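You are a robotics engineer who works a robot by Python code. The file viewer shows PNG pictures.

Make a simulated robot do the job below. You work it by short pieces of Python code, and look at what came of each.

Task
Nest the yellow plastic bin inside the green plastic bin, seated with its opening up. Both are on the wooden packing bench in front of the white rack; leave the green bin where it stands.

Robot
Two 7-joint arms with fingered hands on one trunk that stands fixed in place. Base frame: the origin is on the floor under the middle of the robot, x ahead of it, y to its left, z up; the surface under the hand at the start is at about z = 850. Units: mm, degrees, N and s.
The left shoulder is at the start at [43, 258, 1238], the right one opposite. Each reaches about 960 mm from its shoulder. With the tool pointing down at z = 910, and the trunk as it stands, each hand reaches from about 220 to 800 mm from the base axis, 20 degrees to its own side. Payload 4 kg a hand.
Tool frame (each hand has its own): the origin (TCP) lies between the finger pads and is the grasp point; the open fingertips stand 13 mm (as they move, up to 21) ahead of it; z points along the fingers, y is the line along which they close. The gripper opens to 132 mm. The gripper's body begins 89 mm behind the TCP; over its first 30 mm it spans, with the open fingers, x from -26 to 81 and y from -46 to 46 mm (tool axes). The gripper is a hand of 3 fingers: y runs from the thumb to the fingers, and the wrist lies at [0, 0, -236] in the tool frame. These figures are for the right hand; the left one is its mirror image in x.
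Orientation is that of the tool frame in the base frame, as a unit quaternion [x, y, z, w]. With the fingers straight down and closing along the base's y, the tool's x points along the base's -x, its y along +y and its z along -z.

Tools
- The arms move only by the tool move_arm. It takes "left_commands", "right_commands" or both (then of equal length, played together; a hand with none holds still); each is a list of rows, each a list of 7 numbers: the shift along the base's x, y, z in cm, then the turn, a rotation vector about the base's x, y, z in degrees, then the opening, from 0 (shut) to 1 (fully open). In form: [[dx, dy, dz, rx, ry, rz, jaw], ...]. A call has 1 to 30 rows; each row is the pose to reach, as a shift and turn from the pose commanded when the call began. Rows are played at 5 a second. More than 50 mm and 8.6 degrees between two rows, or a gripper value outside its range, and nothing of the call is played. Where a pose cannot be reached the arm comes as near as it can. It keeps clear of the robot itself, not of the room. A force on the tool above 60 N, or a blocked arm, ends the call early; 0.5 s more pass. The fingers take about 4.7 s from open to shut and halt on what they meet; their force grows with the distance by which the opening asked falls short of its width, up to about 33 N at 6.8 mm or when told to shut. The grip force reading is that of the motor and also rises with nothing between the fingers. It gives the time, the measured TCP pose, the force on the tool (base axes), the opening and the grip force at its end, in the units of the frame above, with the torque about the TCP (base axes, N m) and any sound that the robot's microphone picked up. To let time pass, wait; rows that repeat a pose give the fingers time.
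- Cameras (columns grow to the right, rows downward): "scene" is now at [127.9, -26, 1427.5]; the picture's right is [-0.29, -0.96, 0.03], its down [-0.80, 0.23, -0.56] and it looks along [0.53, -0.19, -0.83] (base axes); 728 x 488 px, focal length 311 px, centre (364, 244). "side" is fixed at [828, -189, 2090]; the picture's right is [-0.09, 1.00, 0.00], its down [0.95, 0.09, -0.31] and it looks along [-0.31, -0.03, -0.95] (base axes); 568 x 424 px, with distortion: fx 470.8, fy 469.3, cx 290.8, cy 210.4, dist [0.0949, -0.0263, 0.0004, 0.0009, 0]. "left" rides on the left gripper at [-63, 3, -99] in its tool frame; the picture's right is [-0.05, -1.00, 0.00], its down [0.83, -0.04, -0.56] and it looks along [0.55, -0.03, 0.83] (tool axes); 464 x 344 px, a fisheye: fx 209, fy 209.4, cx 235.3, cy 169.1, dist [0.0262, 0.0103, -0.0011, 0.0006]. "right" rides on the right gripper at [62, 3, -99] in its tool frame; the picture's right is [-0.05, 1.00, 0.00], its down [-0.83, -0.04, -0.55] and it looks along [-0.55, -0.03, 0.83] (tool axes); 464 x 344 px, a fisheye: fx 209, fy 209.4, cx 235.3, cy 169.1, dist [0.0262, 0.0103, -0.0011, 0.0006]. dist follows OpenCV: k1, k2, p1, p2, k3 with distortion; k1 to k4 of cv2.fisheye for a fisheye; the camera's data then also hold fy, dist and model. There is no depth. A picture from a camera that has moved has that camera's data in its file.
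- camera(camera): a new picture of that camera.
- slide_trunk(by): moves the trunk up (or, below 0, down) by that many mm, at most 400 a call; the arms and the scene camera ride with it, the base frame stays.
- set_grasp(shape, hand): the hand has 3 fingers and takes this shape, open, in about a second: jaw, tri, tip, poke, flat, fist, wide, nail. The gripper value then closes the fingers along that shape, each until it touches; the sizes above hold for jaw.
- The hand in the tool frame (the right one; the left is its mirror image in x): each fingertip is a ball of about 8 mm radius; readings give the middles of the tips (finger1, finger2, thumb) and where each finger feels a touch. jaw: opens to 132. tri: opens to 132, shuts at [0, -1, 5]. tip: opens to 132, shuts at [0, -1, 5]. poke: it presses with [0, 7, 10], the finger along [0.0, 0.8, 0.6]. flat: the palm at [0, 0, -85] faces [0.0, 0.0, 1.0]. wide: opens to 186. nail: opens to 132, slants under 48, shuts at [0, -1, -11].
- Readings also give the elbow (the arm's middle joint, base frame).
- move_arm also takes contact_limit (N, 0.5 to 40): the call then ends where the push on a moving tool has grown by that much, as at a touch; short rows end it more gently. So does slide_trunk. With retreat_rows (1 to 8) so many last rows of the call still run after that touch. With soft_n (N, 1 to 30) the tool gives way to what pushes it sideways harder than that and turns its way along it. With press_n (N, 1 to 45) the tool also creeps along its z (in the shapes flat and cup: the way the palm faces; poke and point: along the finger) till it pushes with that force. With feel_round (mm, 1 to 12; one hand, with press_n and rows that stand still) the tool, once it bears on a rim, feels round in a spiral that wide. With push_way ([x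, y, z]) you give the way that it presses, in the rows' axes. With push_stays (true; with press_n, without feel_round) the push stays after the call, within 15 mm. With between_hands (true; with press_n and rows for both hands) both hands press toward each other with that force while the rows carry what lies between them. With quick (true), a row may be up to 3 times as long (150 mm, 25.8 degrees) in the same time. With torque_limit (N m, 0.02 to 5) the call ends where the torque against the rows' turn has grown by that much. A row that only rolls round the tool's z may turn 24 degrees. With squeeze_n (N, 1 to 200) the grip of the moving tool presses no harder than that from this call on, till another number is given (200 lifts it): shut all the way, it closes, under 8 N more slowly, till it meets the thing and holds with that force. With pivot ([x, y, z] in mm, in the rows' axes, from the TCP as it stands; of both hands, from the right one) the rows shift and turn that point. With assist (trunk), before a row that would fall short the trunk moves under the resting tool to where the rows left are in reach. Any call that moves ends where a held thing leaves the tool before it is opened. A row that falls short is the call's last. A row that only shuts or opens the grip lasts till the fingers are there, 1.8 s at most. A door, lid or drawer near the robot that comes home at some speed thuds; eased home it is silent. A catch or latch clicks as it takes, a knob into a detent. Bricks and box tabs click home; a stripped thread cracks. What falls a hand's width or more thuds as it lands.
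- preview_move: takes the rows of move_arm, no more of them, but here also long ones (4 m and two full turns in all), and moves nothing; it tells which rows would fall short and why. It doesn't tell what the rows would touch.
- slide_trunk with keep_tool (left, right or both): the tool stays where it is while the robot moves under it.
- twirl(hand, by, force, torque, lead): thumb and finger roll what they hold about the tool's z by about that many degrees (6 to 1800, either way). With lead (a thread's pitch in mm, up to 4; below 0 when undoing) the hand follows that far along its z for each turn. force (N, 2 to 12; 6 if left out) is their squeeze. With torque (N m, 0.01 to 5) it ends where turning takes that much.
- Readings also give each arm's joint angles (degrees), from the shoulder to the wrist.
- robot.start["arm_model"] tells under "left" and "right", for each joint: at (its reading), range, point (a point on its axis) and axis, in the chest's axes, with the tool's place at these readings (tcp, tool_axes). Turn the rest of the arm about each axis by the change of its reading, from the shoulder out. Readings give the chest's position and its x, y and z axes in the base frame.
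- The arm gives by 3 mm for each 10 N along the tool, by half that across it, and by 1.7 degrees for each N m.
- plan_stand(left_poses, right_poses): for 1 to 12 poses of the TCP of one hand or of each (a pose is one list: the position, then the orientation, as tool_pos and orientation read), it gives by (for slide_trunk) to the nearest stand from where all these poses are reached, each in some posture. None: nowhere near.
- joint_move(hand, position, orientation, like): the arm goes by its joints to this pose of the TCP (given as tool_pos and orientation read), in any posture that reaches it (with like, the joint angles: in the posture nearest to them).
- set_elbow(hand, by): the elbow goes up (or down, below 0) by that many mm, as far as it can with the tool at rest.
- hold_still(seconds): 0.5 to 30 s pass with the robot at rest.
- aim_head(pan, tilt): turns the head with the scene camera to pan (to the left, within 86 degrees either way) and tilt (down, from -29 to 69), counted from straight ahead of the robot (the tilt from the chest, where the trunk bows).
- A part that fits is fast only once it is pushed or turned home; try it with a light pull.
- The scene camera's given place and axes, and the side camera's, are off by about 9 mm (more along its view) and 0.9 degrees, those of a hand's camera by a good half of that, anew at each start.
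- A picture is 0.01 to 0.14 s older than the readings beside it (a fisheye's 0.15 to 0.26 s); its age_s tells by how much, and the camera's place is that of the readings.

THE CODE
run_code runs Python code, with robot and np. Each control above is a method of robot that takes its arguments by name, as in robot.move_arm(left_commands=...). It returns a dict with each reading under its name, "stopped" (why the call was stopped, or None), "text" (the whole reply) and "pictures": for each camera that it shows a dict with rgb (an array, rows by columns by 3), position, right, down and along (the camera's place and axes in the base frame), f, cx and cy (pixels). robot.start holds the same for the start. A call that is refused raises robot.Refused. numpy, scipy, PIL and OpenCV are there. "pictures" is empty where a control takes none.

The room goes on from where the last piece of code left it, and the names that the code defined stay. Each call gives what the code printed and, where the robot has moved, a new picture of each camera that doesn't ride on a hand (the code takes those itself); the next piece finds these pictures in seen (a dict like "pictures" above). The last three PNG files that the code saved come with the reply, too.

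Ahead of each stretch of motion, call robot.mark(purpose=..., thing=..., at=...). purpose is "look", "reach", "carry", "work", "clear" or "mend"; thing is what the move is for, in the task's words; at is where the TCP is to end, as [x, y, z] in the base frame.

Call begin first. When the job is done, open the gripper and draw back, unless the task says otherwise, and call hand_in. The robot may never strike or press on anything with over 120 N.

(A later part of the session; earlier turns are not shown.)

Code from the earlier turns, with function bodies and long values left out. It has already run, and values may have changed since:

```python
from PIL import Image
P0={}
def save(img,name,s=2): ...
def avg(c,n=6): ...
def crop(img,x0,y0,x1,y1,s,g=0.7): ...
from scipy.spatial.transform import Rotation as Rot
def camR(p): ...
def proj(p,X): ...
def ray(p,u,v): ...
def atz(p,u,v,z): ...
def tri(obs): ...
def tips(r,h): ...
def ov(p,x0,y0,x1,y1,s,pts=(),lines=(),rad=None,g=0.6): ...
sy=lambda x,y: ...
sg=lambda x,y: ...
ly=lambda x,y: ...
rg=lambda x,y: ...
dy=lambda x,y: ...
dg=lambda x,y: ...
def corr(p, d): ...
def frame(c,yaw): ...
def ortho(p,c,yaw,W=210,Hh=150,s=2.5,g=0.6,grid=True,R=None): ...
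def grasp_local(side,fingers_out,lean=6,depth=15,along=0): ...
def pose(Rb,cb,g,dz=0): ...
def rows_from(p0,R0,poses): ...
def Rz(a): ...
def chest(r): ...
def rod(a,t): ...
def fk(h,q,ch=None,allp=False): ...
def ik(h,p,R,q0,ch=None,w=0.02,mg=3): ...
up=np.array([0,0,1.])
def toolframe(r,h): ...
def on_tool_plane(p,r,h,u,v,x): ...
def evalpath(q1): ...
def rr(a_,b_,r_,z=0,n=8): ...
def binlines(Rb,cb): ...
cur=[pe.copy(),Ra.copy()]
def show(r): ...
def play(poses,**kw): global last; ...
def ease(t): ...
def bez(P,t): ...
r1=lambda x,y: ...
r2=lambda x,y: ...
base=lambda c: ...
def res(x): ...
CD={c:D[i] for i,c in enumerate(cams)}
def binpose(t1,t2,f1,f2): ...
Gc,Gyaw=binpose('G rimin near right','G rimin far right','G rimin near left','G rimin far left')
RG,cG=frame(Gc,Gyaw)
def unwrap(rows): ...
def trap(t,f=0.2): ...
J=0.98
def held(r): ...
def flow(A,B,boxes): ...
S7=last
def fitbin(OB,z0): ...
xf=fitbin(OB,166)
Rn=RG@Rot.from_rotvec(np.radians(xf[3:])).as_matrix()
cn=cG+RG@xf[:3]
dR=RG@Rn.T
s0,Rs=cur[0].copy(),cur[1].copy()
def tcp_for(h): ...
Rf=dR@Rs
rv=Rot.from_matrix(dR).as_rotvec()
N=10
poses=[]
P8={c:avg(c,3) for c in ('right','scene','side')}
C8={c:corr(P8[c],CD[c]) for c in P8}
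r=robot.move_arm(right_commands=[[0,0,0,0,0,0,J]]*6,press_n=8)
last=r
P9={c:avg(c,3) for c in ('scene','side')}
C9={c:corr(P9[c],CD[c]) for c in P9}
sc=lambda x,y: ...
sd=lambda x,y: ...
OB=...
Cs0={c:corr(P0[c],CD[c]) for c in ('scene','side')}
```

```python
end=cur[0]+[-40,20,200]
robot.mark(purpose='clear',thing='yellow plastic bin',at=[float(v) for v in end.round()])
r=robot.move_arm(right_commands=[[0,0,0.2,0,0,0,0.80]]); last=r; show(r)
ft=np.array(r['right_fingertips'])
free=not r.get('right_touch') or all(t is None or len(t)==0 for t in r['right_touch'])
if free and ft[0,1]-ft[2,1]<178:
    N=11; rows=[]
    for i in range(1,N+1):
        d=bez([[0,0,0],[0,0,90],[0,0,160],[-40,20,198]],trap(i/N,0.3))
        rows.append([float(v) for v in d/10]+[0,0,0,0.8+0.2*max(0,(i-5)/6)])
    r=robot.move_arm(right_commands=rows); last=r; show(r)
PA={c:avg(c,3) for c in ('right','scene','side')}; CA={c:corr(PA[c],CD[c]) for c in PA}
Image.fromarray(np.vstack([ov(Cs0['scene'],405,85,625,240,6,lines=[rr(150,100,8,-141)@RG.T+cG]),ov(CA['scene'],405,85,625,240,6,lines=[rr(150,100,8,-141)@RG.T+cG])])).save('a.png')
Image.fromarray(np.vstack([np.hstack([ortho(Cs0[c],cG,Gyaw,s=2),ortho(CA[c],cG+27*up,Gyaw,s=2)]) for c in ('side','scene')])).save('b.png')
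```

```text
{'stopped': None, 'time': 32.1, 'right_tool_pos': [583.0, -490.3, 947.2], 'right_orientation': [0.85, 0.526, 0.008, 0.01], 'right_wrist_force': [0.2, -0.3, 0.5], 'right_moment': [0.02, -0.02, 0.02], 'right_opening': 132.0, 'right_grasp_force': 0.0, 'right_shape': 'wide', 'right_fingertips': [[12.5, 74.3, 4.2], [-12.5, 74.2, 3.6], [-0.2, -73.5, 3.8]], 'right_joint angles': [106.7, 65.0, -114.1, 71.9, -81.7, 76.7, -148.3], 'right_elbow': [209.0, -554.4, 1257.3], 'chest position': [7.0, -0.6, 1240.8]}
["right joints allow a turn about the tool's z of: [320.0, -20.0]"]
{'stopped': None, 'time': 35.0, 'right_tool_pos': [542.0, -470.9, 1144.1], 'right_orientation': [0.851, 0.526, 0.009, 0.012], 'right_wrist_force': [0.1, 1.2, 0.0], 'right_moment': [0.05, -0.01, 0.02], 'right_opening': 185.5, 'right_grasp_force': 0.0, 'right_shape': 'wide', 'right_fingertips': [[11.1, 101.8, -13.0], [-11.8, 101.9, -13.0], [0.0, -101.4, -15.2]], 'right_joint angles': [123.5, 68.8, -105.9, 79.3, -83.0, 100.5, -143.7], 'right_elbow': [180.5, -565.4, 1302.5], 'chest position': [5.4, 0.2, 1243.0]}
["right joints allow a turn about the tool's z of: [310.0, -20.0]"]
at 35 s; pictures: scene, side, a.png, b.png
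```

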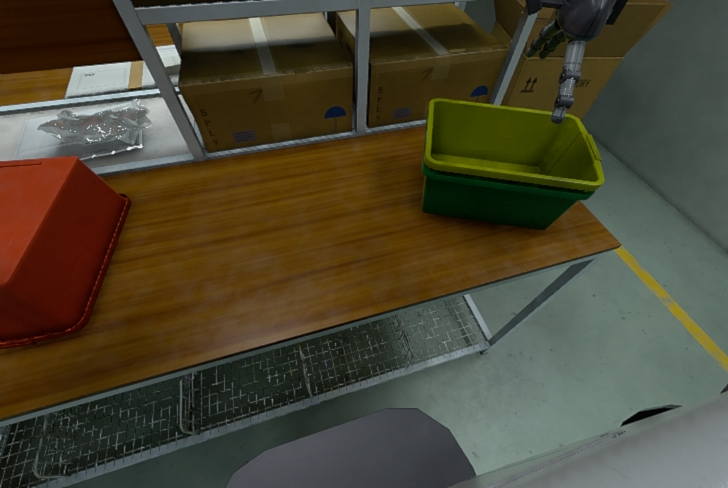

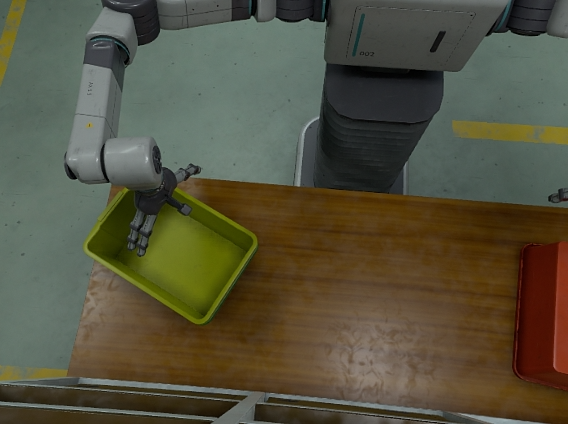

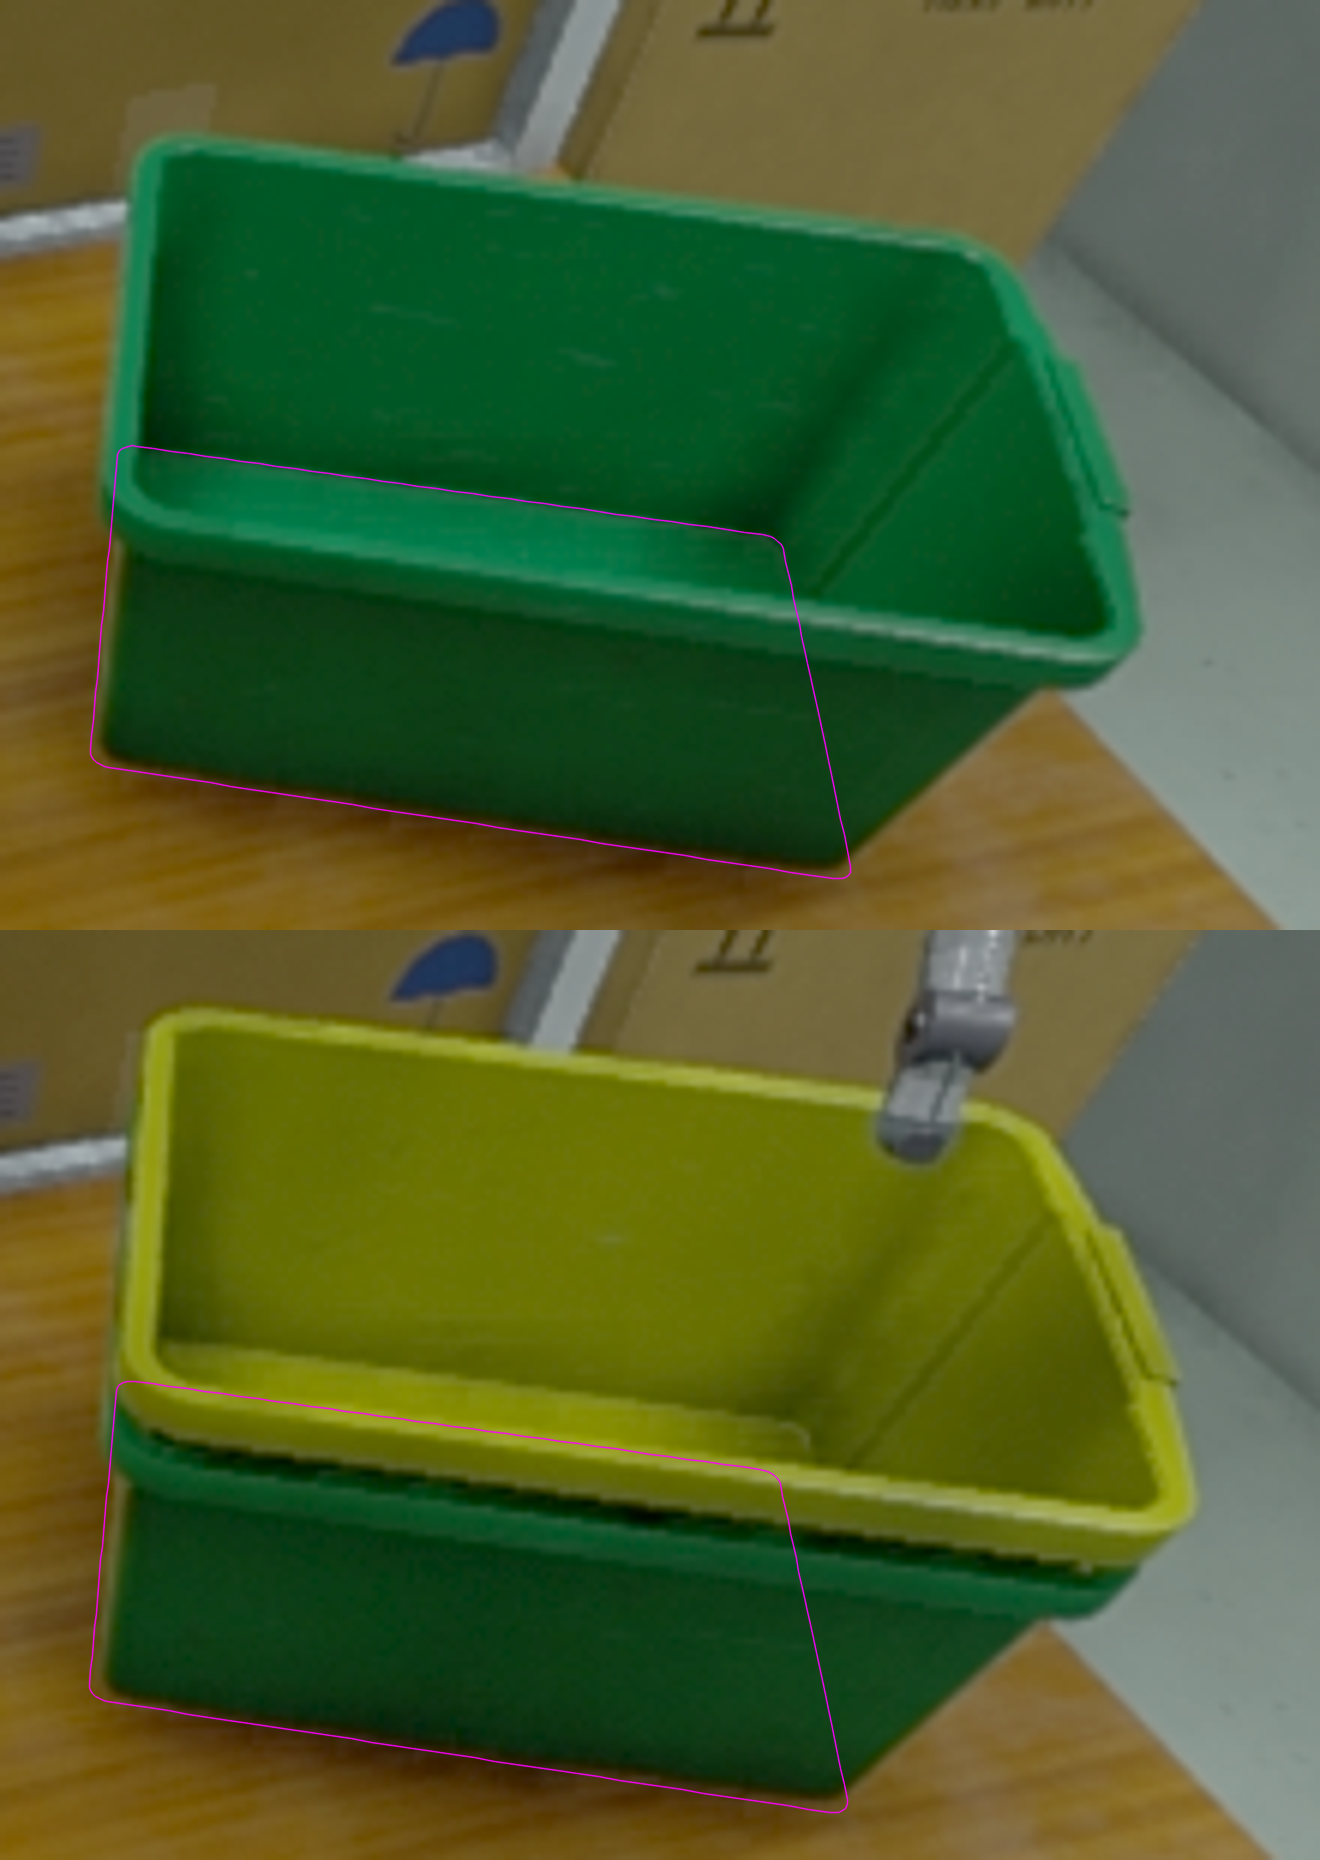

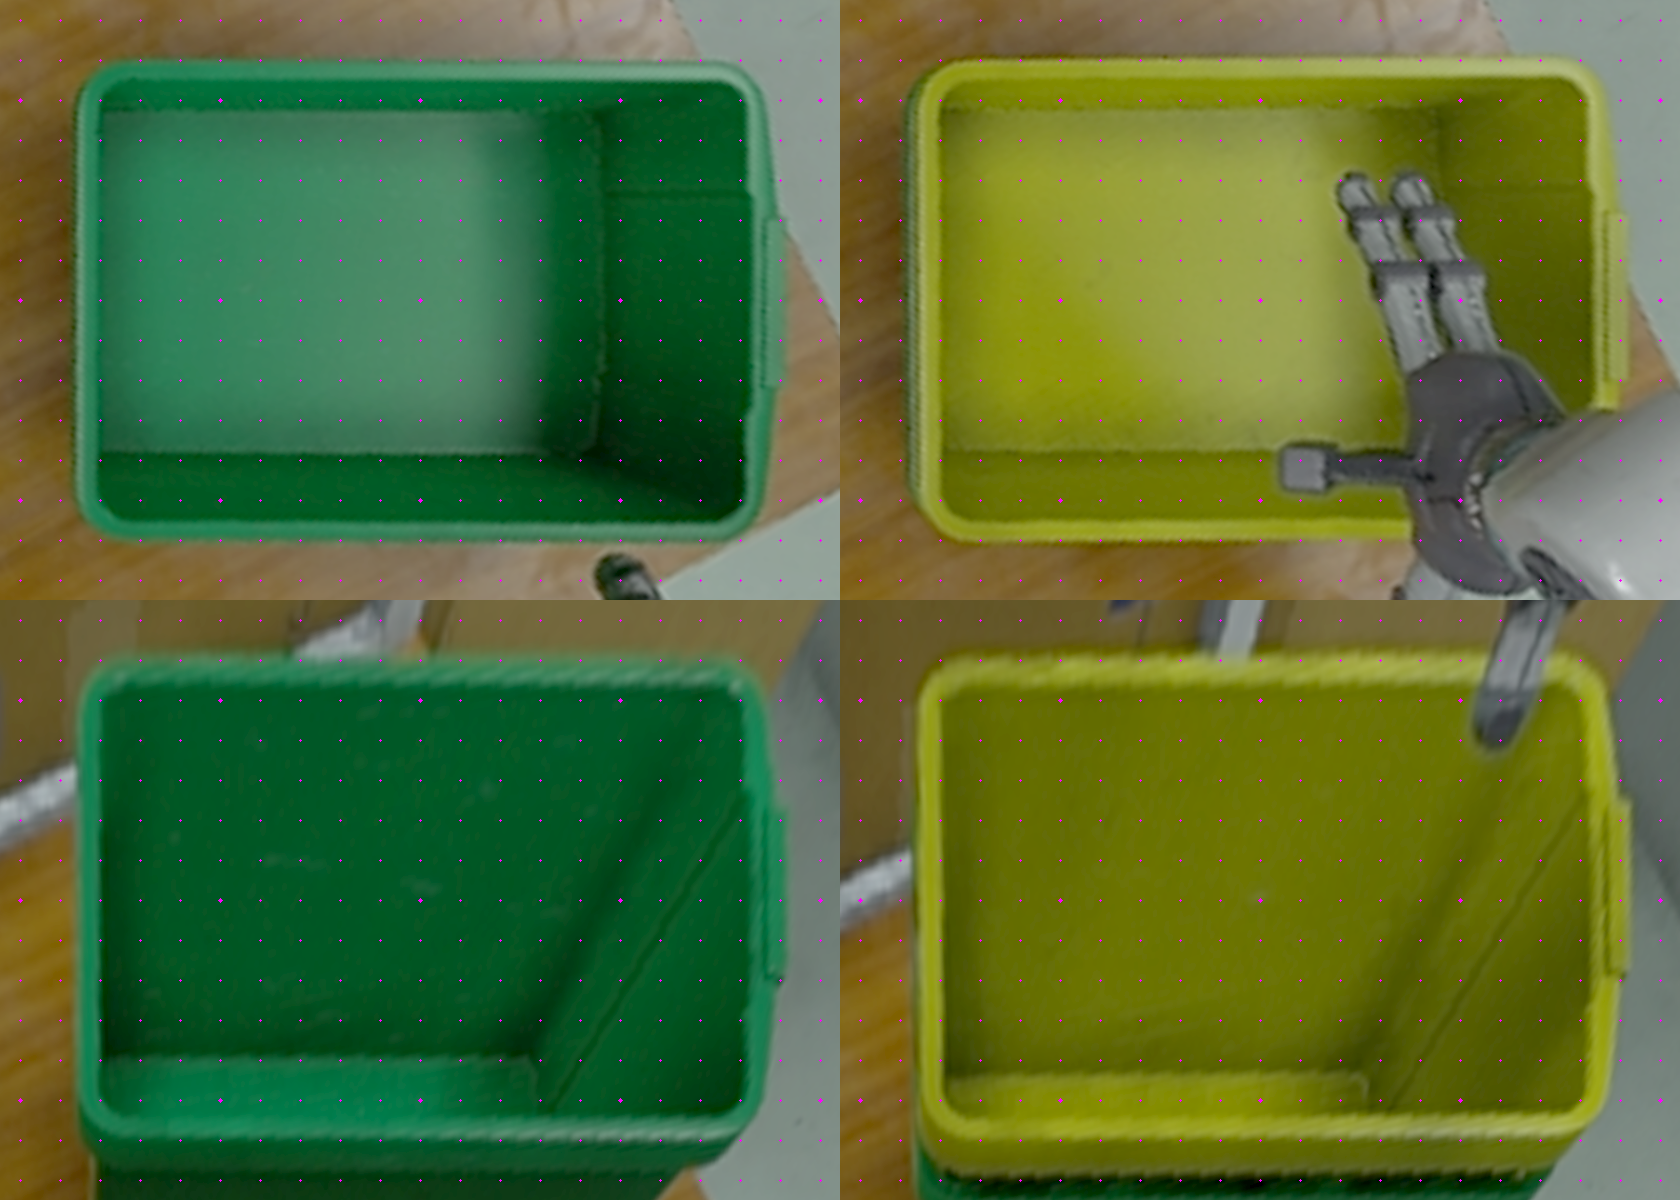

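Request:
hand_in()

```text
Handed in.
```

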